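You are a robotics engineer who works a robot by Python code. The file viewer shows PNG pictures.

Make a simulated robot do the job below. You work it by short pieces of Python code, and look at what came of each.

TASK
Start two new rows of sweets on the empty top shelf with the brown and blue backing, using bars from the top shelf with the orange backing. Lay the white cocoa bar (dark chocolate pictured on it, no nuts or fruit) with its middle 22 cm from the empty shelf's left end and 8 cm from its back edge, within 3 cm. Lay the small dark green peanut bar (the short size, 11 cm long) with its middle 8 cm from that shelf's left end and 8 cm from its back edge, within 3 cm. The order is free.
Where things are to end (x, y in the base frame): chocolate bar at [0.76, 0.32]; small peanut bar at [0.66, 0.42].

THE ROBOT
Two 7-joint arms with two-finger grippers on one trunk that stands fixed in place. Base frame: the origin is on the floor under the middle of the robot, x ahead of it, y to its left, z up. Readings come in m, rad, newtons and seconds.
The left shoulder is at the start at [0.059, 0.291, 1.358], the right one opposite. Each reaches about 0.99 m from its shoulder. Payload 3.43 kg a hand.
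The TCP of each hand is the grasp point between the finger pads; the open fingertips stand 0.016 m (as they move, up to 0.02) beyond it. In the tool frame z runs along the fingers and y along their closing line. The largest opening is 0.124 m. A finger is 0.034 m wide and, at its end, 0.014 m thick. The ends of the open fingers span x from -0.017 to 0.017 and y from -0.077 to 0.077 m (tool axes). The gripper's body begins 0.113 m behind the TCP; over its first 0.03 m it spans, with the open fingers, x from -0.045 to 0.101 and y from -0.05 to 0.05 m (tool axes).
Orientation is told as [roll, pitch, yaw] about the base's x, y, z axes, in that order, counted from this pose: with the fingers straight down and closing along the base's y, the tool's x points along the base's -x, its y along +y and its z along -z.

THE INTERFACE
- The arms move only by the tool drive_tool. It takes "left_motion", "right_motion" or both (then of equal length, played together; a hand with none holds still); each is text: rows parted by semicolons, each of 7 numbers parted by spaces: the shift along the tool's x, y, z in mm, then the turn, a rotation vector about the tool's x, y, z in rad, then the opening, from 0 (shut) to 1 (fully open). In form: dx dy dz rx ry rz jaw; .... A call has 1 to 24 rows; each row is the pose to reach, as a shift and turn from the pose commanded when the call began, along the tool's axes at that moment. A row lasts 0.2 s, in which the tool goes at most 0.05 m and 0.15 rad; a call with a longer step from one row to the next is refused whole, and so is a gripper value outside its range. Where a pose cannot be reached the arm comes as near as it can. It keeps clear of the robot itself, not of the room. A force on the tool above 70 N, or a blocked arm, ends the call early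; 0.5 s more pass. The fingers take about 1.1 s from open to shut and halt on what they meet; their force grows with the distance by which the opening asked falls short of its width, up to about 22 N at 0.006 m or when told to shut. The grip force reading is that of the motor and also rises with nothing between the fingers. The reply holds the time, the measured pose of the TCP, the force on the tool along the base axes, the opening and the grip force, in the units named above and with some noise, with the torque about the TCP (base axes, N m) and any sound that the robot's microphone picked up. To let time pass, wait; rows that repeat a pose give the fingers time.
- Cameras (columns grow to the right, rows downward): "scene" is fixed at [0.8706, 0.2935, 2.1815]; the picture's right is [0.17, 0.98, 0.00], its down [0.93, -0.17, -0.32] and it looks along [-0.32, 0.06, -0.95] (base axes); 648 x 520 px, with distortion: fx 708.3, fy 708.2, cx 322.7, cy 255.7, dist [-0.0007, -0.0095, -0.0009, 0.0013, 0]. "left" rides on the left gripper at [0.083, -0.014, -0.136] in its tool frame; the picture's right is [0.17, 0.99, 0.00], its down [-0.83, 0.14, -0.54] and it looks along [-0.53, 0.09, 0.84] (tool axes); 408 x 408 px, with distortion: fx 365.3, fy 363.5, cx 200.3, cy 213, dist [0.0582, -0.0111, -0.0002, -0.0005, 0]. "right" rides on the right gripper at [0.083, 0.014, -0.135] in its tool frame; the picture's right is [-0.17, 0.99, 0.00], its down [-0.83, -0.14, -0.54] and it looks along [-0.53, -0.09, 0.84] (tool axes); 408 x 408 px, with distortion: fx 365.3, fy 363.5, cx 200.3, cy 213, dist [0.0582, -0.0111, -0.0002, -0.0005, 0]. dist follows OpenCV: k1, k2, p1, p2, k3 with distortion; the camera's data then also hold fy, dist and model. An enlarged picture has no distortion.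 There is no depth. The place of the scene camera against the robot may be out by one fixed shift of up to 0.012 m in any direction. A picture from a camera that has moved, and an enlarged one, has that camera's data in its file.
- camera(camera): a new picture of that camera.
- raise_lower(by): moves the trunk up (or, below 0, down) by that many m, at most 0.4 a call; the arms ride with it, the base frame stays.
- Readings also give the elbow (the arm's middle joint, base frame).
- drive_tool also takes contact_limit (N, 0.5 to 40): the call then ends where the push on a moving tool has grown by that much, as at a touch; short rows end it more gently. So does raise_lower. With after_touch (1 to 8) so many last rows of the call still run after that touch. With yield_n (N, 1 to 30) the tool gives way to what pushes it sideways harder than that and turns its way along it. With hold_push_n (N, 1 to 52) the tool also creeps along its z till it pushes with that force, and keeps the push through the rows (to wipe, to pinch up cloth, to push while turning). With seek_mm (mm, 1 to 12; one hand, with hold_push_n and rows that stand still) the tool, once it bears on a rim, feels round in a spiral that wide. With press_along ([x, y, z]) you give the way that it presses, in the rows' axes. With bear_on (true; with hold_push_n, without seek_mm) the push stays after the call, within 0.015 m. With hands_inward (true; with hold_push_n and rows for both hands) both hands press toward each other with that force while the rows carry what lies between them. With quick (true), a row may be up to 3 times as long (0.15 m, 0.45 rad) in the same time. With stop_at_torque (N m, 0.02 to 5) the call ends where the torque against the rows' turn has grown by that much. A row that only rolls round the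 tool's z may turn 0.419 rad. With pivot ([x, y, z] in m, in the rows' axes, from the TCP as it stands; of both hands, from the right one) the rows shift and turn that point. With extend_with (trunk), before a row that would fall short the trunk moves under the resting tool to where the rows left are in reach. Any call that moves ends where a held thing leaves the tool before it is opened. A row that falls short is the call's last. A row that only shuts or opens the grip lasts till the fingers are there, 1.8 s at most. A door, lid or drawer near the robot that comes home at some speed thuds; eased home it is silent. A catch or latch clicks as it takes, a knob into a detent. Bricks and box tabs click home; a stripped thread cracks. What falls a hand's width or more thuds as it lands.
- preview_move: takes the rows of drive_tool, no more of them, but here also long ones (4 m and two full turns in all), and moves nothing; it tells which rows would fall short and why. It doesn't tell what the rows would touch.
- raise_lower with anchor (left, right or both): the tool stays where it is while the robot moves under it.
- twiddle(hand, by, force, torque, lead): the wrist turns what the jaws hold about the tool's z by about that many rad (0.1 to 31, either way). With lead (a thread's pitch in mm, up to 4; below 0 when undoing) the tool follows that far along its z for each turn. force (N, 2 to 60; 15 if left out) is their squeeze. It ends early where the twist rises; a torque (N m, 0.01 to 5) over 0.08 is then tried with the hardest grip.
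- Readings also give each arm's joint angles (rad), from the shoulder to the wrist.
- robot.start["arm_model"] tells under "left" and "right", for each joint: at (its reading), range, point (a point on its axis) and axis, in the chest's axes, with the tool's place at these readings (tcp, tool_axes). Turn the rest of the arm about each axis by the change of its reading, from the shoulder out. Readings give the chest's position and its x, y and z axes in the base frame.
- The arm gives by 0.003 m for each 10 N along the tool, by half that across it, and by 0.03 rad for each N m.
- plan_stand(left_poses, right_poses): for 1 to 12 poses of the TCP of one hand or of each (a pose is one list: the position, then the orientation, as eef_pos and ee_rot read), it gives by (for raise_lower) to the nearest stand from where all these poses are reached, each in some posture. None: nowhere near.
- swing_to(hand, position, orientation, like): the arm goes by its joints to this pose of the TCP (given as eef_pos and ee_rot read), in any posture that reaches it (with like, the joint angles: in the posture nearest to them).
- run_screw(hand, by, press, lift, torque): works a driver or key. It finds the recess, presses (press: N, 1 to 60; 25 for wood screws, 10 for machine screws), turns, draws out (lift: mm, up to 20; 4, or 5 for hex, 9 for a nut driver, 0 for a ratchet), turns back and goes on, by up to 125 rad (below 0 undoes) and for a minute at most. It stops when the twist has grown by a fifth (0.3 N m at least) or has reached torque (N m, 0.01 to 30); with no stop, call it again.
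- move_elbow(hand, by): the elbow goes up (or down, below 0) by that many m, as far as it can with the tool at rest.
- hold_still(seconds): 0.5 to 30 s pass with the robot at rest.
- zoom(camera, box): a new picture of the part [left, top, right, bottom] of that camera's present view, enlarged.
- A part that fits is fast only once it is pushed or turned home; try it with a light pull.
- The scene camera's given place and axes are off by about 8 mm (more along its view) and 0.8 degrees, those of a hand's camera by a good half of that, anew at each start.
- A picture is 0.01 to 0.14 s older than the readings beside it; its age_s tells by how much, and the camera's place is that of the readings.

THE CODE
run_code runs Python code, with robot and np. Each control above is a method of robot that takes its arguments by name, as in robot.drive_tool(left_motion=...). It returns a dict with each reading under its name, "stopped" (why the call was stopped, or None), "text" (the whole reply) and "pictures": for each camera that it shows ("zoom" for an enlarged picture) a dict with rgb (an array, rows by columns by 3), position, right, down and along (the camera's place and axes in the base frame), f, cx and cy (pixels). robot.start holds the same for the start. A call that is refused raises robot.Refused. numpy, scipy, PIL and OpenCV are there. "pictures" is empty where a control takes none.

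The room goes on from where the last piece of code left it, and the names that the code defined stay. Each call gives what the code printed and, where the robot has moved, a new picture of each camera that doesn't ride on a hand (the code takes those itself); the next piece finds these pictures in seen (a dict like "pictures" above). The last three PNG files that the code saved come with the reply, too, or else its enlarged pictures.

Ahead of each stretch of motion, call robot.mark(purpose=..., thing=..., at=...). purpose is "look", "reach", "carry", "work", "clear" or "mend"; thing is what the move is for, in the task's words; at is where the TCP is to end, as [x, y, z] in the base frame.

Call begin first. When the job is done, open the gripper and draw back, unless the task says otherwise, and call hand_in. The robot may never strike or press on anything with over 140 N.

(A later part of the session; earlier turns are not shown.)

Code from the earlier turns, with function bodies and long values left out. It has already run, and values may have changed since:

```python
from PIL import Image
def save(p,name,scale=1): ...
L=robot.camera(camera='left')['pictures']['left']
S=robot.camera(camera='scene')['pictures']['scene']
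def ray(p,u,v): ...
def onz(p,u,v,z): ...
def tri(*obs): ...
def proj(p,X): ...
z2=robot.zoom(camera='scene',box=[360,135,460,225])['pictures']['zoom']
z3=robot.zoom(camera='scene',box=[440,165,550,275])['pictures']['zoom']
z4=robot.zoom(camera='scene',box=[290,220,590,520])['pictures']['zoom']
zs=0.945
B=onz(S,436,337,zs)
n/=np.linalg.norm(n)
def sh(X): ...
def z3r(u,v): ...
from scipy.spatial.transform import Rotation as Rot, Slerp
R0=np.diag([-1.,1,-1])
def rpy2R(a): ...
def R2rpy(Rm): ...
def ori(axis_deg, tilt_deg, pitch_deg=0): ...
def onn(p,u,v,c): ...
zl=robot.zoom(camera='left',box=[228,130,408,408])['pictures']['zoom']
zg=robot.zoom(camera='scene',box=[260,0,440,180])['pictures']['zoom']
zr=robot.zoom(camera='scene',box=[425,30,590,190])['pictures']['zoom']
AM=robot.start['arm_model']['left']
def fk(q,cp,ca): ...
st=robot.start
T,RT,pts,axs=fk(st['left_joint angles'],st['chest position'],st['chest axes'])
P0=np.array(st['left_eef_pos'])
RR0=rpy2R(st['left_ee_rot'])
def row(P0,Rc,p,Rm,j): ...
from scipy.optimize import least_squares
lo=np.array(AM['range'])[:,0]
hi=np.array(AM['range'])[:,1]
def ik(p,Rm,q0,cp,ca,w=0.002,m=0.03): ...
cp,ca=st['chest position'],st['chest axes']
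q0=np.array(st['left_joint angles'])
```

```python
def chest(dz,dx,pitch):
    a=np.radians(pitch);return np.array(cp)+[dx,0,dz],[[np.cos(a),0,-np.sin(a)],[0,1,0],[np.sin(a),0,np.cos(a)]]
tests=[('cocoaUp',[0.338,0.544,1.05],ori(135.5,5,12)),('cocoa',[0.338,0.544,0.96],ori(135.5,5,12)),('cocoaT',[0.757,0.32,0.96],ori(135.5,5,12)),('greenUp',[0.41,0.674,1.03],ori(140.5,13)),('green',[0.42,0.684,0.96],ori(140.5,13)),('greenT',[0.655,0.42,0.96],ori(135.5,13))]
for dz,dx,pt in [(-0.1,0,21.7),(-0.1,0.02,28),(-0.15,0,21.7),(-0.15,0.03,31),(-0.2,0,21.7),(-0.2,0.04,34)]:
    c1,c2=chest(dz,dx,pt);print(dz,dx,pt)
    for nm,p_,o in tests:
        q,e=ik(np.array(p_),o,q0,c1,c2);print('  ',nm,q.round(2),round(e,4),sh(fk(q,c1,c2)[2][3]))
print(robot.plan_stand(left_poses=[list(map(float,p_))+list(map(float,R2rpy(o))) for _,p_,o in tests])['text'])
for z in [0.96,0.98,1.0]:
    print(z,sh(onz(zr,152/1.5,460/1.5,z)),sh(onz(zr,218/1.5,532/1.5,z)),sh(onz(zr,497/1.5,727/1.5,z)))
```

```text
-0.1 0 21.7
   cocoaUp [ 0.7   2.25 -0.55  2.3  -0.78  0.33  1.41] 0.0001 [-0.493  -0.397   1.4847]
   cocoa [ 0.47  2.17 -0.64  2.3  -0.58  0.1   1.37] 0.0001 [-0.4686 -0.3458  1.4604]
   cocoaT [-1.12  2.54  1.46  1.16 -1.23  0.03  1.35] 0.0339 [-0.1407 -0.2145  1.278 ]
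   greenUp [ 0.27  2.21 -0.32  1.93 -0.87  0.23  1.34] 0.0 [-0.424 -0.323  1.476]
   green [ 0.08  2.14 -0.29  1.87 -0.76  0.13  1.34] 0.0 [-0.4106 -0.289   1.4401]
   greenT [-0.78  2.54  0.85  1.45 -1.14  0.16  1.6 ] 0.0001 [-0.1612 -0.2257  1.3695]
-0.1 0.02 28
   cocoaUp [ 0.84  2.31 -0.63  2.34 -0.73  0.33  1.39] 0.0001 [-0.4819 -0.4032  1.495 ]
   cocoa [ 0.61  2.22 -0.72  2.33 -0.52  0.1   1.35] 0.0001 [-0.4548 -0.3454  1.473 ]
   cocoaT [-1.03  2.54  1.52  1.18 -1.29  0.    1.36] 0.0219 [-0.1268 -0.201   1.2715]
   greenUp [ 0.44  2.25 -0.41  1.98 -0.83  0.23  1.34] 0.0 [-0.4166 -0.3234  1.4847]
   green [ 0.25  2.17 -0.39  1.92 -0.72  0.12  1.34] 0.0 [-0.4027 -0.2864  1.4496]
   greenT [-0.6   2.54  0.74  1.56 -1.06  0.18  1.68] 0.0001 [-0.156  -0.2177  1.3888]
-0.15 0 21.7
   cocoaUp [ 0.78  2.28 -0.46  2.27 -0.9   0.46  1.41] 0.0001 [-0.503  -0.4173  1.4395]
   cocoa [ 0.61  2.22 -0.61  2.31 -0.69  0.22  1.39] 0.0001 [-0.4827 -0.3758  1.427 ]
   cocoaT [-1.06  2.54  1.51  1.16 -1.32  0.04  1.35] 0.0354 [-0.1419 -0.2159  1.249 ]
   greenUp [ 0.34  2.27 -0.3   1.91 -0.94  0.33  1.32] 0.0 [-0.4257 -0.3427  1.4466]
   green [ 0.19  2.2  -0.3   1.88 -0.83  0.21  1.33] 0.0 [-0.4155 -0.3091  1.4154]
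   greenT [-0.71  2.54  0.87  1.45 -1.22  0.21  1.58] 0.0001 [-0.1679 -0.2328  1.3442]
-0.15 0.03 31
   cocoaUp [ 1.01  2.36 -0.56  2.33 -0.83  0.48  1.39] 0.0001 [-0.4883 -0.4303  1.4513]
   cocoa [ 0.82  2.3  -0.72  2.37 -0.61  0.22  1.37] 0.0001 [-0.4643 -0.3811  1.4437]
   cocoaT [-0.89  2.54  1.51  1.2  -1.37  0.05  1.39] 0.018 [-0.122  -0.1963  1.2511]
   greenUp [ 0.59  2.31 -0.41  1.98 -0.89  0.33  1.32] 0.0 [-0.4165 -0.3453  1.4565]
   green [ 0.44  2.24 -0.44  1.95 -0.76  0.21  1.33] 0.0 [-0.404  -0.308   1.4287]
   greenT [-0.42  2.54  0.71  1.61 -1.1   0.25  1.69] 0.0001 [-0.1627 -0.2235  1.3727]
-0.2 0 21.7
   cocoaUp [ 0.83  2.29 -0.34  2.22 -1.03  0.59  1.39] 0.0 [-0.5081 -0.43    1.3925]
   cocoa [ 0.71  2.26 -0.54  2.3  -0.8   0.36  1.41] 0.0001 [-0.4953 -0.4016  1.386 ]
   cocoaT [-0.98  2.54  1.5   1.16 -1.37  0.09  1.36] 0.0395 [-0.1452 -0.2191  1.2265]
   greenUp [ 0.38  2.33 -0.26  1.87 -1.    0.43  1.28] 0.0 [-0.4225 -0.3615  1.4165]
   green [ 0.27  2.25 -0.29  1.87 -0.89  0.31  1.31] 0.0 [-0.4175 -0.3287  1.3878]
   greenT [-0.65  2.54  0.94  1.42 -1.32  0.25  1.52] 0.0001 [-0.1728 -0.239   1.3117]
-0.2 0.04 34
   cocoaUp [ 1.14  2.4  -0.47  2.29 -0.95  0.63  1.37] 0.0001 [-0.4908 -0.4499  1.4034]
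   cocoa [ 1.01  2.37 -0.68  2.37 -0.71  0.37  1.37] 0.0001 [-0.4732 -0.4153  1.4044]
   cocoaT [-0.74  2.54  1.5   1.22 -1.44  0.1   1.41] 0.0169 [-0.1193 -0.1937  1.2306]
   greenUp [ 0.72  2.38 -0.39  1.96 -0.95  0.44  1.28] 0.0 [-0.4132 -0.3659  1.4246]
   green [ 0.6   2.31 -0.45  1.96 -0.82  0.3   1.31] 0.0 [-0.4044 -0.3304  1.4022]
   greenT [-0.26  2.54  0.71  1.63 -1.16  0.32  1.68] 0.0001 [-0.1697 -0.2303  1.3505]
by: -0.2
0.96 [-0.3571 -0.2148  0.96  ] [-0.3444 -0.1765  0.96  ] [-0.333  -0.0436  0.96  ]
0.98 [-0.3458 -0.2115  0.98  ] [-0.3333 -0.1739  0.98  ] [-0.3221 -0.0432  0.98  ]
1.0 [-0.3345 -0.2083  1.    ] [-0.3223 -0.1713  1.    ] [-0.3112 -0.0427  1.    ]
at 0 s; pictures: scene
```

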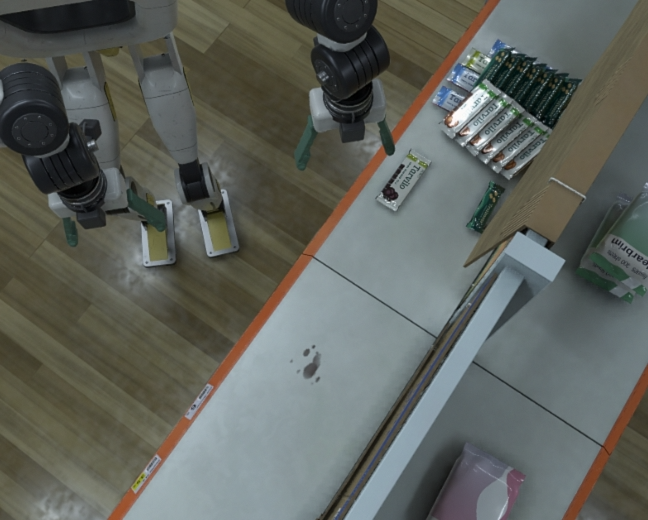

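```python
for z in [0.953,0.98,1.0,1.03,1.06]:
    f=lambda a,b:np.linalg.norm(onz(zr,a[0]/1.5,a[1]/1.5,z)-onz(zr,b[0]/1.5,b[1]/1.5,z))
    print(z,'hazel len',round(f((152,460),(378,240)),4),round(f((218,532),(468,303)),4),'w',round(f((152,460),(218,532)),4),round(f((378,240),(468,303)),4),'berry w',round(f((117,358),(174,271)),4),round(f((189,244),(249,162)),4))
def track(q,poses,N=12):
    out=[]
    for (pa,Ra),(pb,Rb) in zip(poses[:-1],poses[1:]):
        sl=Slerp([0,1],Rot.from_matrix([Ra,Rb]));em=0;dq=0
        for s in np.linspace(0,1,N+1)[1:]:
            qn,e=ik(np.array(pa)*(1-s)+np.array(pb)*s,sl(s).as_matrix(),q,cp,ca);em=max(em,e);dq=max(dq,abs(qn-q).max());q=qn
        print('   ',np.array(pb),q.round(2),round(em,4),round(dq,2),sh(fk(q,cp,ca)[2][3]))
    return q
oc=ori(135.5,5,15);og=ori(140.5,13);ogt=ori(135.5,13)
seq=[([0.32,0.555,1.05],oc),([0.338,0.544,0.96],oc),([0.36,0.52,1.02],oc),([0.74,0.32,1.01],oc),([0.757,0.32,0.96],oc),([0.72,0.32,1.04],oc),([0.41,0.674,1.04],og),([0.42,0.684,0.96],og),([0.42,0.64,1.03],og),([0.655,0.42,0.96],ogt)]
for seed in [q0,[0,1.2,0.3,2.2,-1.3,0,1.2],[0.8,1.3,-0.6,2.2,-1.3,0,1.2],[1.5,1.2,-1.5,2.2,-1.3,0,1.2],[2.2,1.0,-2.2,2.2,-1.0,0,1.2]]:
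    q,e=ik(np.array(seq[0][0]),oc,np.array(seed,float),cp,ca);print('start',q.round(2),round(e,4),fk(q,cp,ca)[2][3])
    track(q,seq)
```

```text
0.953 hazel len 0.1413 0.1502 w 0.0406 0.0455 berry w 0.0478 0.0475
0.98 hazel len 0.1382 0.1469 w 0.0397 0.0445 berry w 0.0467 0.0465
1.0 hazel len 0.1359 0.1444 w 0.039 0.0437 berry w 0.0459 0.0457
1.03 hazel len 0.1324 0.1408 w 0.038 0.0426 berry w 0.0448 0.0445
1.06 hazel len 0.129 0.1371 w 0.037 0.0415 berry w 0.0436 0.0434
start [ 0.5   2.21 -0.82  2.29 -0.41  0.11  1.27] 0.0001 [0.0549 0.6132 1.5694]
    [0.338 0.544 0.96 ] [ 0.34  1.94 -0.72  2.2  -0.46 -0.08  1.21] 0.0 0.02 [-0.4796 -0.3044  1.4776]
    [0.36 0.52 1.02] [ 0.36  2.03 -0.56  2.27 -0.57 -0.01  1.36] 0.0 0.01 [-0.4693 -0.3139  1.514 ]
    [0.74 0.32 1.01] [-1.12  2.54  1.29  1.2  -1.05  0.09  1.42] 0.0158 0.33 [-0.1415 -0.214   1.3723]
    [0.757 0.32  0.96 ] [-1.12  2.54  1.11  1.22 -0.84  0.13  1.48] 0.0361 0.02 [-0.1433 -0.2134  1.3669]
    [0.72 0.32 1.04] [-1.12  2.54  1.41  1.21 -1.2   0.06  1.41] 0.0325 0.03 [-0.1408 -0.2143  1.376 ]
    [0.41  0.674 1.04 ] [ 0.07  1.61  0.27  1.83 -1.44 -0.18  1.15] 0.0006 0.88 [-0.4872 -0.2863  1.3696]
    [0.42  0.684 0.96 ] [-0.28  1.74  0.23  1.75 -1.03 -0.15  1.15] 0.0 0.04 [-0.4594 -0.2678  1.3963]
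    [0.42 0.64 1.03] [-0.07  1.74  0.26  1.92 -1.27 -0.14  1.3 ] 0.0 0.03 [-0.466  -0.2744  1.41  ]
    [0.655 0.42  0.96 ] [-1.    2.54  0.9   1.38 -1.05  0.03  1.58] 0.0 0.21 [-0.1484 -0.2144  1.4009]
start [-0.88  1.26  1.38  2.26 -1.44  0.01  1.17] 0.0001 [-0.0241  0.6658  1.3247]
    [0.338 0.544 0.96 ] [-0.96  1.34  1.08  2.17 -1.1  -0.16  1.1 ] 0.0 0.03 [-0.5505 -0.3529  1.3295]
    [0.36 0.52 1.02] [-0.89  1.4   1.22  2.25 -1.29 -0.08  1.28] 0.0 0.02 [-0.5339 -0.3318  1.3374]
    [0.74 0.32 1.01] [-1.12  2.54  1.29  1.2  -1.05  0.09  1.42] 0.0158 0.15 [-0.1415 -0.214   1.3723]
    [0.757 0.32  0.96 ] [-1.12  2.54  1.11  1.22 -0.84  0.13  1.48] 0.0361 0.02 [-0.1433 -0.2134  1.3669]
    [0.72 0.32 1.04] [-1.12  2.54  1.41  1.21 -1.2   0.06  1.41] 0.0325 0.03 [-0.1408 -0.2143  1.376 ]
    [0.41  0.674 1.04 ] [ 0.07  1.61  0.27  1.83 -1.44 -0.18  1.15] 0.0006 0.88 [-0.4872 -0.2863  1.3696]
    [0.42  0.684 0.96 ] [-0.28  1.74  0.23  1.75 -1.03 -0.15  1.15] 0.0 0.04 [-0.4594 -0.2678  1.3963]
    [0.42 0.64 1.03] [-0.07  1.74  0.26  1.92 -1.27 -0.14  1.3 ] 0.0 0.03 [-0.466  -0.2744  1.41  ]
    [0.655 0.42  0.96 ] [-1.    2.54  0.9   1.38 -1.05  0.03  1.58] 0.0 0.21 [-0.1484 -0.2144  1.4009]
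start [ 1.06  1.98 -0.99  2.28 -0.89  0.08  1.22] 0.0 [-0.0087  0.6535  1.4698]
    [0.338 0.544 0.96 ] [ 0.98  1.8  -1.12  2.19 -0.77 -0.11  1.15] 0.0 0.02 [-0.5263 -0.3283  1.4132]
    [0.36 0.52 1.02] [ 1.06  1.77 -0.93  2.26 -1.01 -0.05  1.31] 0.0 0.02 [-0.5244 -0.3258  1.4112]
    [0.74 0.32 1.01] [ 1.78  0.53 -1.3   0.97 -1.36 -0.21  1.16] 0.0 0.2 [-0.115  -0.2254  1.3086]
    [0.757 0.32  0.96 ] [ 1.74  0.45 -1.35  0.8  -1.25 -0.18  1.04] 0.0 0.02 [-0.0905 -0.2384  1.2894]
    [0.72 0.32 1.04] [ 1.8   0.59 -1.27  1.12 -1.44 -0.22  1.25] 0.0 0.03 [-0.1357 -0.2175  1.3183]
    [0.41  0.674 1.04 ] [ 2.88  1.54 -2.54  1.82 -1.44 -0.19  1.14] 0.0049 0.55 [-0.4842 -0.2838  1.3674]
    [0.42  0.684 0.96 ] [ 2.59  1.48 -2.54  1.74 -1.14 -0.2   1.1 ] 0.0004 0.03 [-0.4699 -0.273   1.3682]
    [0.42 0.64 1.03] [ 2.73  1.49 -2.44  1.9  -1.39 -0.19  1.27] 0.0 0.02 [-0.4717 -0.2748  1.378 ]
    [0.655 0.42  0.96 ] [ 2.16  0.59 -2.29  1.38 -1.02  0.05  1.6 ] 0.0 0.09 [-0.1446 -0.2162  1.4076]
start [ 1.68  1.89 -1.37  2.27 -1.2   0.05  1.19] 0.0 [-0.026   0.6656  1.3883]
    [0.338 0.544 0.96 ] [ 1.58  1.77 -1.6   2.18 -0.93 -0.13  1.12] 0.0 0.02 [-0.542  -0.3409  1.3729]
    [0.36 0.52 1.02] [ 1.67  1.73 -1.43  2.26 -1.17 -0.07  1.29] 0.0 0.02 [-0.5323 -0.3294  1.3701]
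    [0.74 0.32 1.01] [ 1.87  0.54 -1.51  1.02 -1.27 -0.07  1.23] 0.0 0.19 [-0.1172 -0.2223  1.3308]
    [0.757 0.32  0.96 ] [ 1.81  0.46 -1.55  0.84 -1.18 -0.04  1.14] 0.0 0.02 [-0.0911 -0.2351  1.3073]
    [0.72 0.32 1.04] [ 1.9   0.6  -1.48  1.16 -1.34 -0.09  1.32] 0.0 0.03 [-0.1394 -0.2146  1.3433]
    [0.41  0.674 1.04 ] [ 2.88  1.54 -2.54  1.82 -1.44 -0.19  1.14] 0.0049 0.55 [-0.4842 -0.2838  1.3674]
    [0.42  0.684 0.96 ] [ 2.59  1.48 -2.54  1.74 -1.14 -0.2   1.1 ] 0.0004 0.03 [-0.4699 -0.273   1.3682]
    [0.42 0.64 1.03] [ 2.73  1.49 -2.44  1.9  -1.39 -0.19  1.27] 0.0 0.02 [-0.4717 -0.2748  1.378 ]
    [0.655 0.42  0.96 ] [ 2.16  0.59 -2.29  1.38 -1.02  0.05  1.6 ] 0.0 0.09 [-0.1446 -0.2162  1.4076]
start [ 2.26  1.88 -1.76  2.26 -1.43  0.01  1.17] 0.0 [-0.0241  0.6658  1.3254]
    [0.338 0.544 0.96 ] [ 2.17  1.8  -2.06  2.17 -1.1  -0.16  1.1 ] 0.0 0.03 [-0.5504 -0.3527  1.3303]
    [0.36 0.52 1.02] [ 2.24  1.74 -1.91  2.25 -1.28 -0.08  1.28] 0.0 0.02 [-0.5339 -0.3317  1.3379]
    [0.74 0.32 1.01] [ 2.05  0.53 -1.94  1.11 -1.04  0.17  1.43] 0.0 0.17 [-0.1138 -0.2232  1.3807]
    [0.757 0.32  0.96 ] [ 1.96  0.45 -1.97  0.94 -0.97  0.21  1.37] 0.0 0.02 [-0.087  -0.2334  1.3483]
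    [0.72 0.32 1.04] [ 2.1   0.59 -1.92  1.24 -1.09  0.15  1.48] 0.0 0.03 [-0.1375 -0.2172  1.3993]
    [0.41  0.674 1.04 ] [ 2.88  1.54 -2.54  1.82 -1.44 -0.19  1.14] 0.0049 0.53 [-0.4842 -0.2838  1.3674]
    [0.42  0.684 0.96 ] [ 2.59  1.48 -2.54  1.74 -1.14 -0.2   1.1 ] 0.0004 0.03 [-0.4699 -0.273   1.3682]
    [0.42 0.64 1.03] [ 2.73  1.49 -2.44  1.9  -1.39 -0.19  1.27] 0.0 0.02 [-0.4717 -0.2748  1.378 ]
    [0.655 0.42  0.96 ] [ 2.16  0.59 -2.29  1.38 -1.02  0.05  1.6 ] 0.0 0.09 [-0.1446 -0.2162  1.4076]
at 0 s; pictures: none, as the robot has not moved
```

```python
oc=ori(135.5,2,15);oct_=ori(135.5,5,15);og=ori(140.5,10,10);ogt=ori(135.5,10,10)
pc=np.array([0.338,0.544,0.966]);pre=pc-0.075*oc[:,2]
seq=[(pre,oc),(pc,oc),([0.36,0.52,1.02],oc),([0.74,0.32,1.01],oct_),([0.757,0.32,0.966],oct_),([0.71,0.31,1.03],oct_),([0.40,0.674,1.04],og),([0.42,0.684,0.966],og),([0.42,0.64,1.03],og),([0.655,0.42,0.966],ogt)]
for seed in [[1.06,1.98,-0.99,2.28,-0.89,0.08,1.22],[1.4,1.95,-1.2,2.28,-1.05,0.07,1.2]]:
    q,e=ik(pre,oc,np.array(seed,float),cp,ca);print('start',q.round(2),round(e,4),fk(q,cp,ca)[2][3])
    for s in np.linspace(0,1,7):
        T,RT,pts,axs=fk(q0*(1-s)+q*s,cp,ca);print('  sw',sh(T),RT[:,2],sh(pts[5]))
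    track(q,seq)
```

```text
start [ 1.04  1.94 -0.99  2.23 -0.91  0.12  1.2 ] 0.0 [0.0026 0.6586 1.459 ]
  sw [-0.0916 -0.2634  1.1955] [ 0.0009 -0.0014 -0.9999] [-0.092  -0.2633  1.4405]
  sw [-0.1301 -0.232   1.1863] [ 0.0555 -0.0107 -0.9983] [-0.1416 -0.2397  1.4309]
  sw [-0.167  -0.2108  1.1696] [ 0.1025 -0.0284 -0.9943] [-0.1898 -0.2234  1.4132]
  sw [-0.1987 -0.1992  1.1451] [ 0.1416 -0.0535 -0.9884] [-0.2327 -0.2142  1.3873]
  sw [-0.2225 -0.1964  1.1137] [ 0.1726 -0.0849 -0.9813] [-0.2673 -0.2113  1.3541]
  sw [-0.2369 -0.2011  1.0773] [ 0.195  -0.1203 -0.9733] [-0.2916 -0.2135  1.3158]
  sw [-0.2418 -0.2118  1.0384] [ 0.2082 -0.1574 -0.9653] [-0.3052 -0.22    1.2749]
    [0.338 0.544 0.966] [ 0.98  1.79 -1.08  2.16 -0.82 -0.03  1.17] 0.0 0.01 [-0.5248 -0.3266  1.4124]
    [0.36 0.52 1.02] [ 1.05  1.76 -0.9   2.22 -1.04  0.02  1.3 ] 0.0 0.02 [-0.5217 -0.3222  1.4072]
    [0.74 0.32 1.01] [ 1.79  0.53 -1.31  0.97 -1.36 -0.2   1.16] 0.0 0.19 [-0.1151 -0.2253  1.3094]
    [0.757 0.32  0.966] [ 1.75  0.46 -1.35  0.8  -1.26 -0.17  1.05] 0.0 0.02 [-0.0912 -0.2374  1.293 ]
    [0.71 0.31 1.03] [ 1.78  0.6  -1.27  1.18 -1.43 -0.23  1.3 ] 0.0 0.04 [-0.1407 -0.2169  1.3108]
    [0.4   0.674 1.04 ] [ 1.65  1.69 -1.32  1.83 -1.27 -0.03  1.01] 0.0 0.14 [-0.5238 -0.3202  1.3706]
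    [0.42  0.684 0.966] [ 1.55  1.61 -1.45  1.71 -1.06 -0.06  0.95] 0.0 0.02 [-0.5027 -0.2993  1.3557]
    [0.42 0.64 1.03] [ 1.65  1.63 -1.33  1.88 -1.28 -0.08  1.11] 0.0 0.02 [-0.5071 -0.3034  1.3629]
    [0.655 0.42  0.966] [ 1.71  0.83 -1.4   1.38 -1.31 -0.28  1.26] 0.0 0.08 [-0.2313 -0.2051  1.2958]
start [ 1.38  1.88 -1.2   2.22 -1.08  0.1   1.18] 0.0 [-0.0096  0.6657  1.4158]
  sw [-0.0916 -0.2634  1.1955] [ 0.0009 -0.0014 -0.9999] [-0.092  -0.2633  1.4405]
  sw [-0.1417 -0.2245  1.1944] [ 0.073   0.0059 -0.9973] [-0.1535 -0.2381  1.4388]
  sw [-0.188  -0.2014  1.181 ] [ 0.1277 -0.0042 -0.9917] [-0.2111 -0.2226  1.424 ]
  sw [-0.2237 -0.1917  1.155 ] [ 0.1674 -0.0305 -0.9854] [-0.2582 -0.2151  1.3964]
  sw [-0.2446 -0.1922  1.1193] [ 0.1937 -0.0692 -0.9786] [-0.2904 -0.2133  1.3591]
  sw [-0.2498 -0.1998  1.0788] [ 0.2073 -0.1142 -0.9715] [-0.3057 -0.2155  1.3169]
  sw [-0.2418 -0.2118  1.0384] [ 0.2082 -0.1574 -0.9653] [-0.3052 -0.22    1.2749]
    [0.338 0.544 0.966] [ 1.31  1.76 -1.34  2.15 -0.92 -0.04  1.15] 0.0 0.01 [-0.534  -0.333   1.3894]
    [0.36 0.52 1.02] [ 1.39  1.72 -1.18  2.22 -1.13  0.01  1.29] 0.0 0.02 [-0.5265 -0.324   1.3837]
    [0.74 0.32 1.01] [ 1.79  0.53 -1.31  0.97 -1.36 -0.2   1.16] 0.0 0.19 [-0.1151 -0.2253  1.3094]
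    [0.757 0.32  0.966] [ 1.75  0.46 -1.35  0.8  -1.26 -0.17  1.05] 0.0 0.02 [-0.0912 -0.2374  1.293 ]
    [0.71 0.31 1.03] [ 1.78  0.6  -1.27  1.18 -1.43 -0.23  1.3 ] 0.0 0.04 [-0.1407 -0.2169  1.3108]
    [0.4   0.674 1.04 ] [ 1.65  1.69 -1.32  1.83 -1.27 -0.03  1.01] 0.0 0.14 [-0.5238 -0.3202  1.3706]
    [0.42  0.684 0.966] [ 1.55  1.61 -1.45  1.71 -1.06 -0.06  0.95] 0.0 0.02 [-0.5027 -0.2993  1.3557]
    [0.42 0.64 1.03] [ 1.65  1.63 -1.33  1.88 -1.28 -0.08  1.11] 0.0 0.02 [-0.5071 -0.3034  1.3629]
    [0.655 0.42  0.966] [ 1.71  0.83 -1.4   1.38 -1.31 -0.28  1.26] 0.0 0.08 [-0.2313 -0.2051  1.2958]
at 0 s; pictures: none, as the robot has not moved
```

```python
fl=lambda a:[float(x) for x in a]
robot.mark(purpose='reach',thing='white cocoa bar',at=fl(pc))
res=robot.swing_to(hand='left',position=fl(pre),orientation=fl(R2rpy(oc)),like=[1.2,1.9,-1.1,2.22,-1.0,0.11,1.19])
print(res['text']);print(pre,R2rpy(oc))
L2=robot.camera(camera='left')['pictures']['left'];save(L2,'l2.png',2)
```

```text
t: 4.0
left_eef_pos: [0.3215, 0.5548, 1.0382]
left_ee_rot: [0.033, -0.258, -0.785]
left_ft_force: [0.2, -0.5, 0.4]
left_wrist_torque: [0.0, -0.04, 0.01]
left_opening: 0.1238
left_finger_force: 0.1
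left_joint angles: [1.161, 1.913, -1.051, 2.225, -0.983, 0.117, 1.197]
left_elbow: [-0.0008, 0.6636, 1.4405]
right_eef_pos: [0.4319, 0.0397, 1.1379]
right_ee_rot: [0.001, 0.0, 0.001]
right_ft_force: [0.0, -0.3, -0.7]
right_wrist_torque: [0.02, -0.05, -0.03]
right_opening: 0.124
right_finger_force: 0.1
right_joint angles: [2.361, -0.049, -1.716, 1.74, -1.337, 0.375, -2.909]
right_elbow: [0.4105, -0.2376, 1.5048]
trunk travel left (down, up): [-0.508, 0.083]
chest position: [0.0417, -0.0002, 1.3644]
chest axes: [[0.9286, 0.0, -0.3711], [0.0, 1.0, 0.0], [0.3711, 0.0, 0.9286]]
[0.3224 0.5558 1.0384] [ 0.0361 -0.2616 -0.786 ]
at 4 s; pictures: scene, l2.png
```

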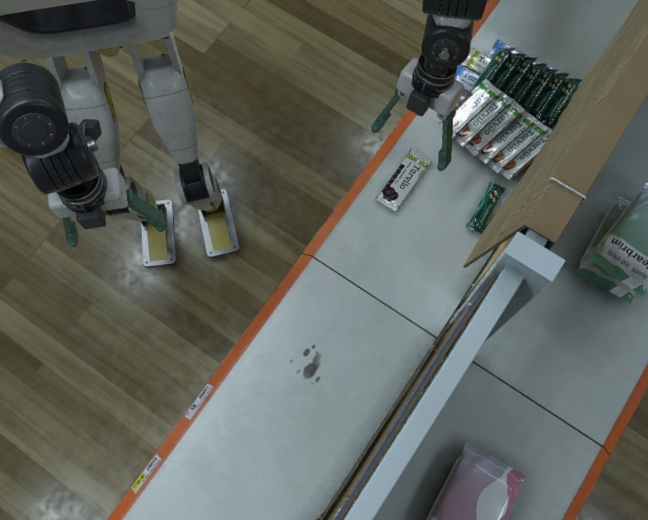

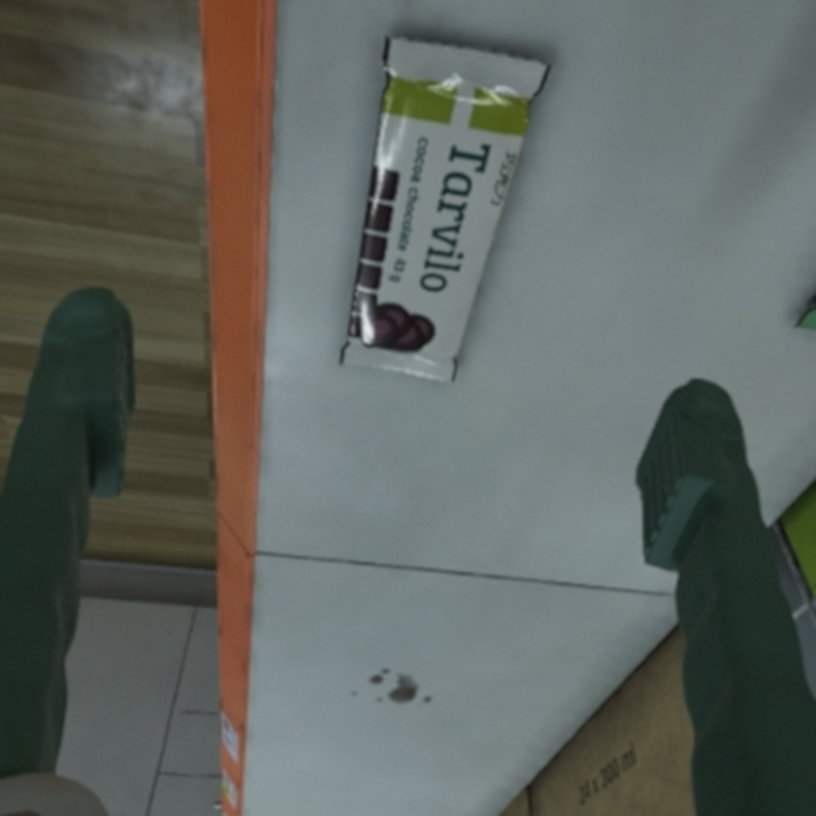

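```python
obs={
'seamF':[(L,133,131.5),(L2,127.5,276.5),(z4,157/1.5,94/1.5)],
'stain':[(L,94,244.5),(L2,188,339.5),(z4,139.5/1.5,343/1.5)],
'c_fl':[(L,269.5,72),(L2,170,181.8),(z2,184/1.5,552/1.5)],
'c_fr':[(L,290,108.5),(L2,226.5,190.3),(z2,368/1.5,665/1.5)],
'o':[(L,327,67),(L2,216.7,140.8),(z2,417/1.5,448/1.5)],
'g':[(L,376.5,167),(L2,398,162.5),(z3,279/1.5,434/1.5)],
}
for k,o in obs.items(): print(k,tri(*o[:2]),tri(*o[1:]),tri(*o))
print(tri((L2,193.5,19),(z2,496/1.5,117/1.5)),tri((L2,275,32.5),(z2,677/1.5,229/1.5)))
za=robot.zoom(camera='left',box=[130,10,320,200])['pictures']['zoom'];save(za,'za.png',2)
zb=robot.zoom(camera='scene',box=[355,70,485,200])['pictures']['zoom'];save(zb,'zb.png',1.5)
Image.fromarray(L['rgb']).crop((258,0,408,130)).resize((900,780),Image.BICUBIC).save('lc.png')
```

```text
seamF (array([0.4713, 0.349 , 0.9211]), [0.0001, 0.0001]) (array([0.457 , 0.3547, 0.9313]), [0.0071, 0.0071]) (array([0.4606, 0.3529, 0.9335]), [0.0059, 0.0075, 0.0084])
stain (array([0.6446, 0.3066, 0.9231]), [0.0005, 0.0005]) (array([0.6301, 0.311 , 0.9296]), [0.0049, 0.0049]) (array([0.6323, 0.3104, 0.9323]), [0.0043, 0.0056, 0.0056])
c_fl (array([0.3798, 0.4859, 0.9278]), [0.0009, 0.0009]) (array([0.3661, 0.4893, 0.942 ]), [0.0061, 0.0061]) (array([0.3709, 0.4866, 0.9418]), [0.0078, 0.0067, 0.0085])
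c_fr (array([0.4134, 0.5187, 0.9281]), [0.0003, 0.0003]) (array([0.3981, 0.5222, 0.9435]), [0.0043, 0.0043]) (array([0.4031, 0.519 , 0.9428]), [0.0081, 0.0061, 0.007])
o (array([0.3651, 0.5414, 0.9315]), [0.0011, 0.0011]) (array([0.3516, 0.543 , 0.9477]), [0.0048, 0.0048]) (array([0.3566, 0.5405, 0.9463]), [0.0082, 0.0059, 0.0076])
g (array([0.4654, 0.6418, 0.9263]), [0.0011, 0.0011]) (array([0.447 , 0.6401, 0.9426]), [0.0002, 0.0002]) (array([0.4526, 0.6378, 0.9421]), [0.0087, 0.0042, 0.0058])
(array([0.2795, 0.576 , 0.9548]), [0.0053, 0.0053]) (array([0.3106, 0.6079, 0.9532]), [0.0025, 0.0025])
at 4 s; pictures: za.png, zb.png, lc.png
```

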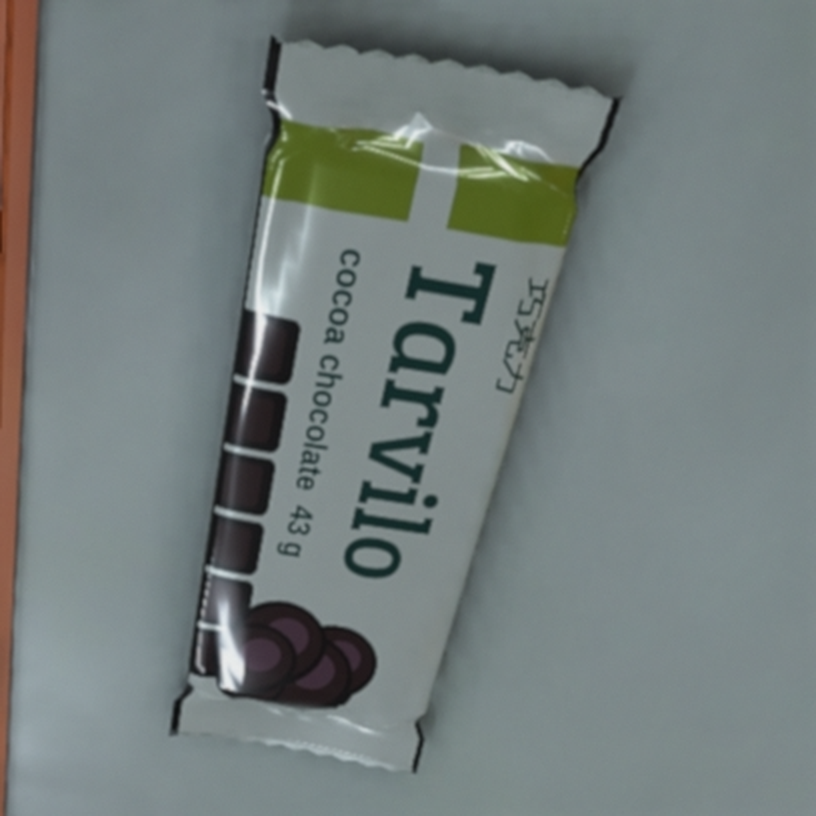

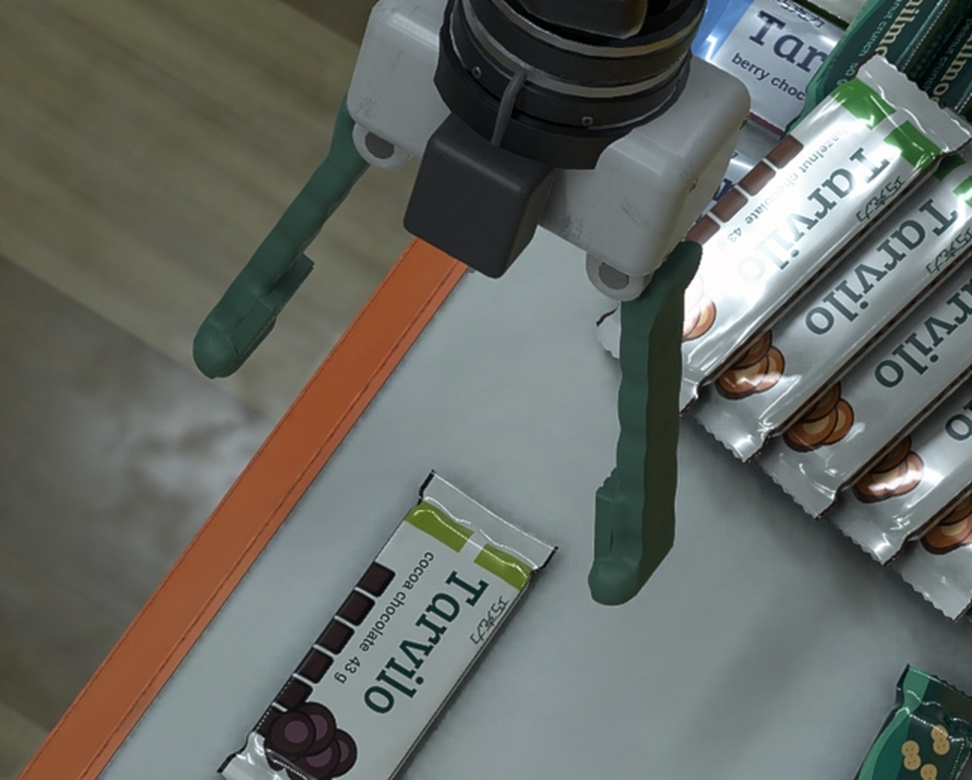

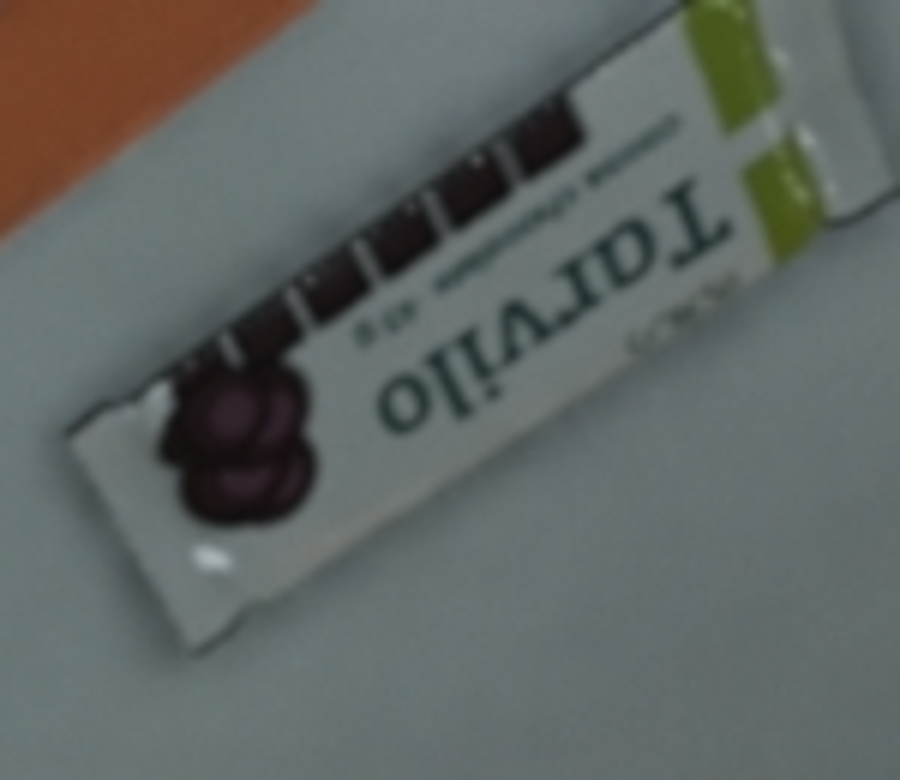

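```python
def pose_of(res): return np.array(res['left_eef_pos']),rpy2R(res['left_ee_rot'])
def corr(p,d):
    C=np.column_stack([p['right'],p['down'],p['along']]);C2=C@Rot.from_rotvec(d[3:6]).as_matrix()
    q=dict(p);q['position']=p['position']+C@d[:3];q['right'],q['down'],q['along']=C2.T;return q
def is_scene(p): return p['position'][2]>2
obs['seamB']=[(L,253.5,273)]
del obs['seamB']
obs['c_nl']=[(za,273/2,36/2),(z2,496/1.5,117/1.5)]
obs['c_nr']=[(za,622/2,98/2),(z2,677/1.5,229/1.5)]
obs['stain2']=[(L,101,273),(L2,213.7,349.7),(z4,168.5/1.5,414/1.5)]
obs['gb']=[(L,258+732/6-.5,135/6-.5),(za,409/2,221/2),(z2,534/1.5,236/1.5)]
flat=['seamF','stain','stain2']
pA=pose_of(st);pB=pose_of(res)
tips=[(zg,pA,-1,275/1.5,715/1.5),(zg,pA,1,659/1.5,651/1.5),(zb,pB,-1,217/1.5,353/1.5),(zb,pB,1,614/1.5,580/1.5),(L2,pB,-1,92/2,319/2),(L2,pB,1,697/2,409/2)]
def BA():
    keys=list(obs)
    x0=np.r_[np.zeros(12),0.07,0.009,0.925,np.concatenate([tri(*obs[k])[0] for k in keys])]
    def f(x):
        out=[x[:3]/0.011,x[3:6]/0.011,x[6:9]/0.003,x[9:12]/0.006,[(x[12]-0.07)/0.002,(x[13]-0.009)/0.002]]
        for i,k in enumerate(keys):
            X=x[15+3*i:18+3*i]
            for p,u,v in obs[k]:
                q=corr(p,x[:6] if is_scene(p) else x[6:12])
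                out.append((proj(q,X)-[u,v])/p['f']/(0.0007 if is_scene(p) else 0.003))
            if k in flat: out.append([(X[2]-x[14])/0.0005])
        for p,(P,Rm),s,u,v in tips:
            q=corr(p,x[:6] if is_scene(p) else x[6:12])
            out.append((proj(q,P+Rm@[0,s*x[12],x[13]])-[u,v])/p['f']/(0.0015 if is_scene(p) else 0.01))
        return np.concatenate(out)
    s=least_squares(f,x0);x=s.x
    sd=np.sqrt(np.diag(np.linalg.inv(s.jac.T@s.jac)))
    print('cost',s.cost,len(s.fun),'scene',x[:6],'hand',x[6:12],'tip',x[12:14],'zs',x[14],sd[14])
    return x[:6],x[6:12],x[14],{k:x[15+3*i:18+3*i] for i,k in enumerate(keys)}
dS,dH,zs2,PT=BA()
for k in PT: print(k,PT[k])
cc=np.mean([PT[k] for k in ['c_fl','c_fr','c_nl','c_nr']],0);a=PT['c_nl']+PT['c_nr']-PT['c_fl']-PT['c_fr']
print(cc,np.degrees(np.arctan2(a[1],a[0])),np.linalg.norm(a)/2,np.linalg.norm(PT['c_nl']-PT['c_nr']))
Sc=corr(S,dS);B2=onz(Sc,436,337,zs2);F2=onz(Sc,313,257,zs2);n2=(B2-F2)/np.linalg.norm(B2-F2);r2=np.array([n2[1],-n2[0],0])
print(B2,n2,B2-0.08*n2+0.22*r2,B2-0.08*n2+0.08*r2)
```

```text
cost 25.397057285677104 85 scene [-0.0006 -0.0113 -0.0157 -0.0214  0.0018  0.0025] hand [-0.0017  0.0042 -0.0063  0.0091  0.0031  0.0016] tip [0.0719 0.0142] zs 0.9235887983960542 0.0023556946655066955
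seamF [0.4684 0.3484 0.9237]
stain [0.6448 0.3049 0.9235]
c_fl [0.3769 0.4858 0.9313]
c_fr [0.4106 0.5196 0.9323]
o [0.3625 0.5416 0.9347]
g [0.4625 0.6433 0.931 ]
c_nl [0.2858 0.576  0.9338]
c_nr [0.3197 0.6102 0.9329]
stain2 [0.6968 0.3161 0.9235]
gb [0.3167 0.5777 0.9348]
[0.3482 0.5479 0.9326] 135.20266274042865 0.1282839434853815 0.048132614635538466
[0.659  0.542  0.9236] [0.6998 0.7144 0.    ] [0.7602 0.3309 0.9236] [0.6602 0.4289 0.9236]
at 4 s; pictures: none, as the robot has not moved
```

```python
from scipy.interpolate import CubicSpline, PchipInterpolator
B,n,r,zs=B2,n2,r2,zs2
cmd=dict(p=np.array(pre),R=oc.copy(),j=1.0)
def brief(res):
    print({k:res[k] for k in ['stopped','t','left_eef_pos','left_ee_rot','left_ft_force','left_wrist_torque','left_opening','left_finger_force','left_joint angles','left_elbow']})
    known=('t:','left_','right_','trunk','chest')
    for l in res['text'].splitlines():
        if not l.startswith(known): print('  >>',l)
def bez(ctrl,s):
    c=np.array(ctrl,float)
    while len(c)>1: c=c[:-1]*(1-s)+c[1:]*s
    return c[0]
def path(ctrl,Rend,jend=None,N=8,rot=(0,1),jw=(0,0.8)):
    # Bezier path from the commanded pose, eased along arc length
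    ctrl=[cmd['p']]+[np.array(c) for c in ctrl];jend=cmd['j'] if jend is None else jend
    ss=np.linspace(0,1,300);P=np.array([bez(ctrl,s) for s in ss]);al=np.r_[0,np.cumsum(np.linalg.norm(np.diff(P,axis=0),axis=1))];al/=al[-1]
    sl=Slerp([0,1],Rot.from_matrix([cmd['R'],Rend]));out=[]
    for t in np.linspace(0,1,N+1)[1:]:
        e=0.25*t+0.75*(3*t*t-2*t**3)
        p=np.array([np.interp(e,al,P[:,i]) for i in range(3)])
        out.append((p,sl(np.clip((e-rot[0])/(rot[1]-rot[0]),0,1)).as_matrix(),cmd['j']+(jend-cmd['j'])*np.clip((t-jw[0])/(jw[1]-jw[0]),0,1)))
    return out
def txt(ps): return '; '.join(row(cmd['p'],cmd['R'],p,Rm,j) for p,Rm,j in ps)
def prev(ps): print(robot.preview_move(left_motion=txt(ps))['text'])
def go(ps,**kw):
    global res
    res=robot.drive_tool(left_motion=txt(ps),**kw)
    cmd['p'],cmd['R'],cmd['j']=np.array(ps[-1][0]),ps[-1][1],ps[-1][2]
    if res['stopped']: cmd['p'],cmd['R']=pose_of(res)
    brief(res);return res
gc=np.array([0.3453,0.5501,0.946])
ps=path([gc+[-0.003,0.003,0.04],gc+[0,0,0.007]],oc,0.6,N=6)
prev(ps+[(gc+[0,0,0.06],oc,0.3),(np.array([0.74,0.32,1.0]),oct_,0.3),(np.array([0.757,0.325,0.946]),oct_,0.3)])
```

```text
every row is in reach
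at 4 s; pictures: scene
```

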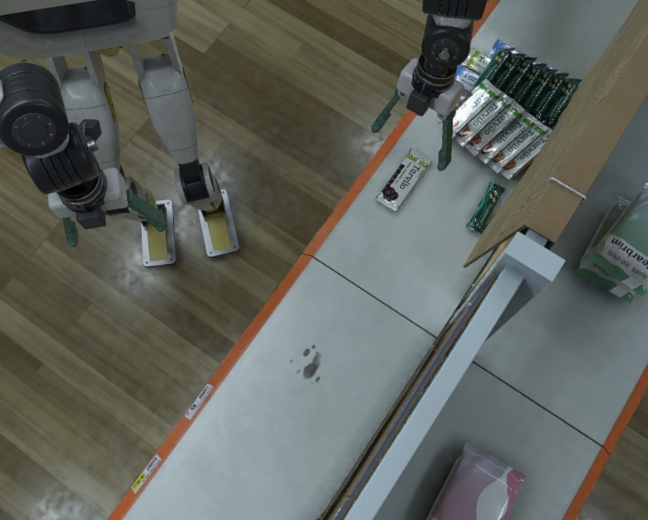

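```python
robot.mark(purpose='reach',thing='white cocoa bar',at=fl(gc))
go(ps)
L3=robot.camera(camera='left')['pictures']['left'];save(L3,'l3.png',2)
zc=robot.zoom(camera='scene',box=[355,110,465,220])['pictures']['zoom'];save(zc,'zc.png',1.5);pC=pose_of(res)
```

```text
{'stopped': None, 't': 5.6, 'left_eef_pos': [0.3463, 0.5491, 0.9542], 'left_ee_rot': [0.035, -0.258, -0.787], 'left_ft_force': [-0.4, 0.1, 0.6], 'left_wrist_torque': [0.01, 0.0, 0.01], 'left_opening': 0.0741, 'left_finger_force': 0.1, 'left_joint angles': [1.068, 1.747, -1.161, 2.114, -0.848, -0.04, 1.14], 'left_elbow': [0.0432, 0.6755, 1.3956]}
  >> left joints allow a turn about the tool's z of: [4.014, -1.745]
at 6 s; pictures: scene, l3.png, zc.png
```

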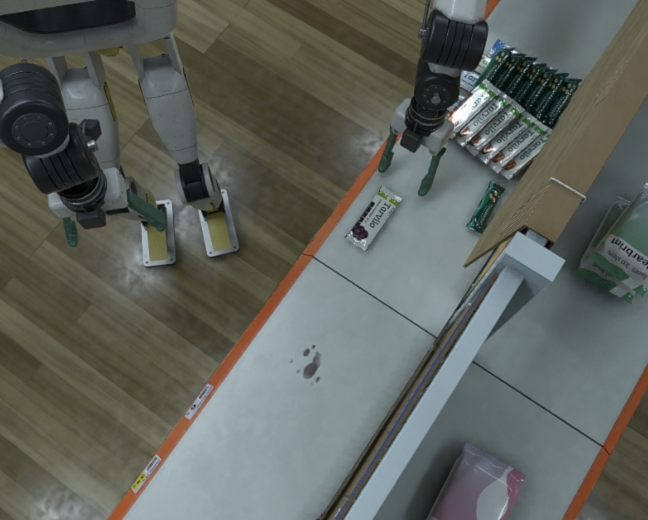

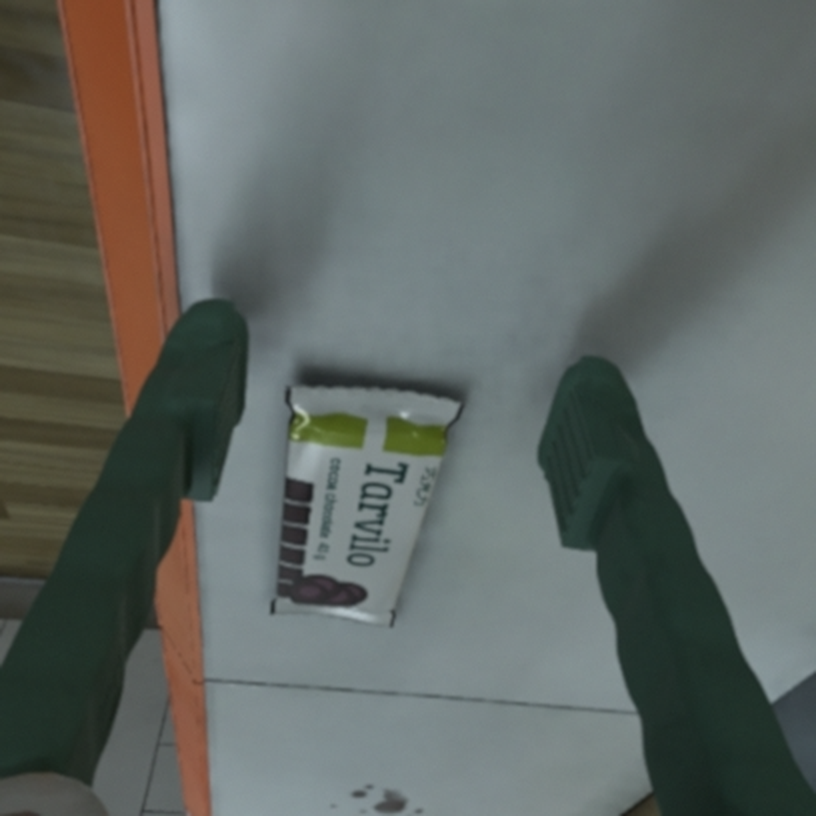

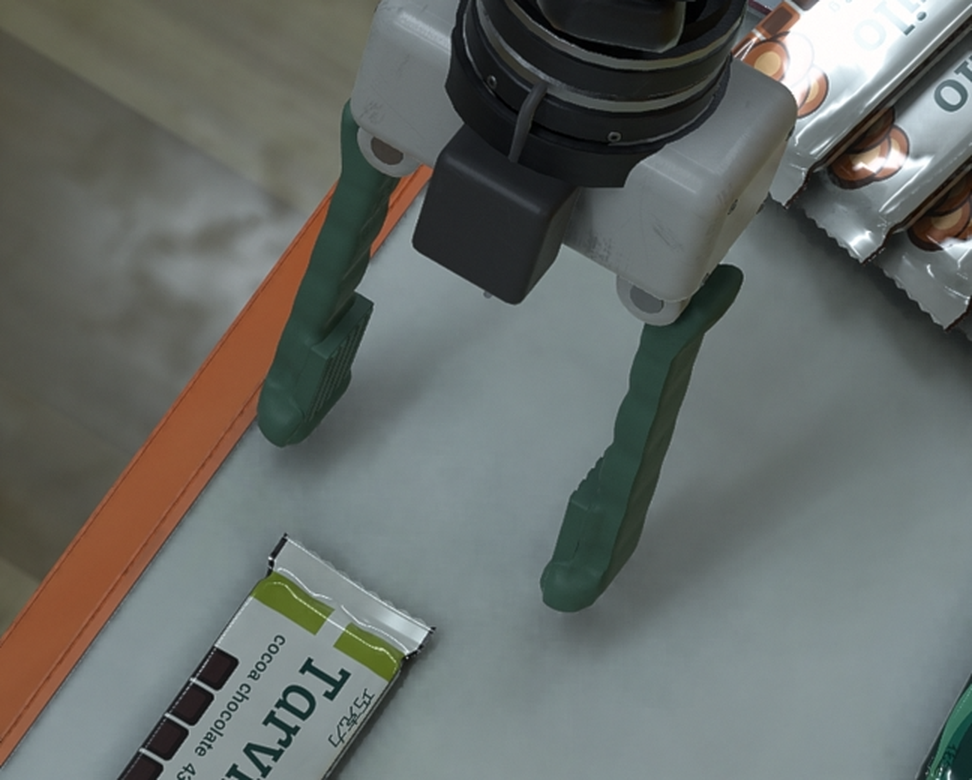

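```python
z5=robot.zoom(camera='scene',box=[325,170,425,260])['pictures']['zoom'];save(z5,'z5.png',1.5)
zd=robot.zoom(camera='left',box=[115,180,255,320])['pictures']['zoom'];save(zd,'zd.png',2)
z6=robot.zoom(camera='scene',box=[440,165,550,275])['pictures']['zoom'];save(z6,'z6.png',1.5)
Q=np.array([onz(corr(L3,dH),u/2,v/2,0.9325) for u,v in [(288,387),(464,402),(392,627),(271,614)]]);print(Q,Q.mean(0))
print([proj(corr(zd,dH),x)*2 for x in Q],[proj(corr(z5,dS),x)*1.5 for x in Q])
```

```text
[[0.3377 0.5154 0.9325]
 [0.3685 0.5498 0.9325]
 [0.458  0.4616 0.9325]
 [0.4236 0.4303 0.9325]] [0.3969 0.4893 0.9325]
[array([169.6507,  77.8833]), array([681.0892, 121.4373]), array([471.4504, 777.4939]), array([121.306 , 739.0053])] [array([583.0445,  66.1814]), array([762.2032, 166.448 ]), array([453.73  , 606.5629]), array([282.6271, 484.1461])]
at 6 s; pictures: z5.png, zd.png, z6.png
```

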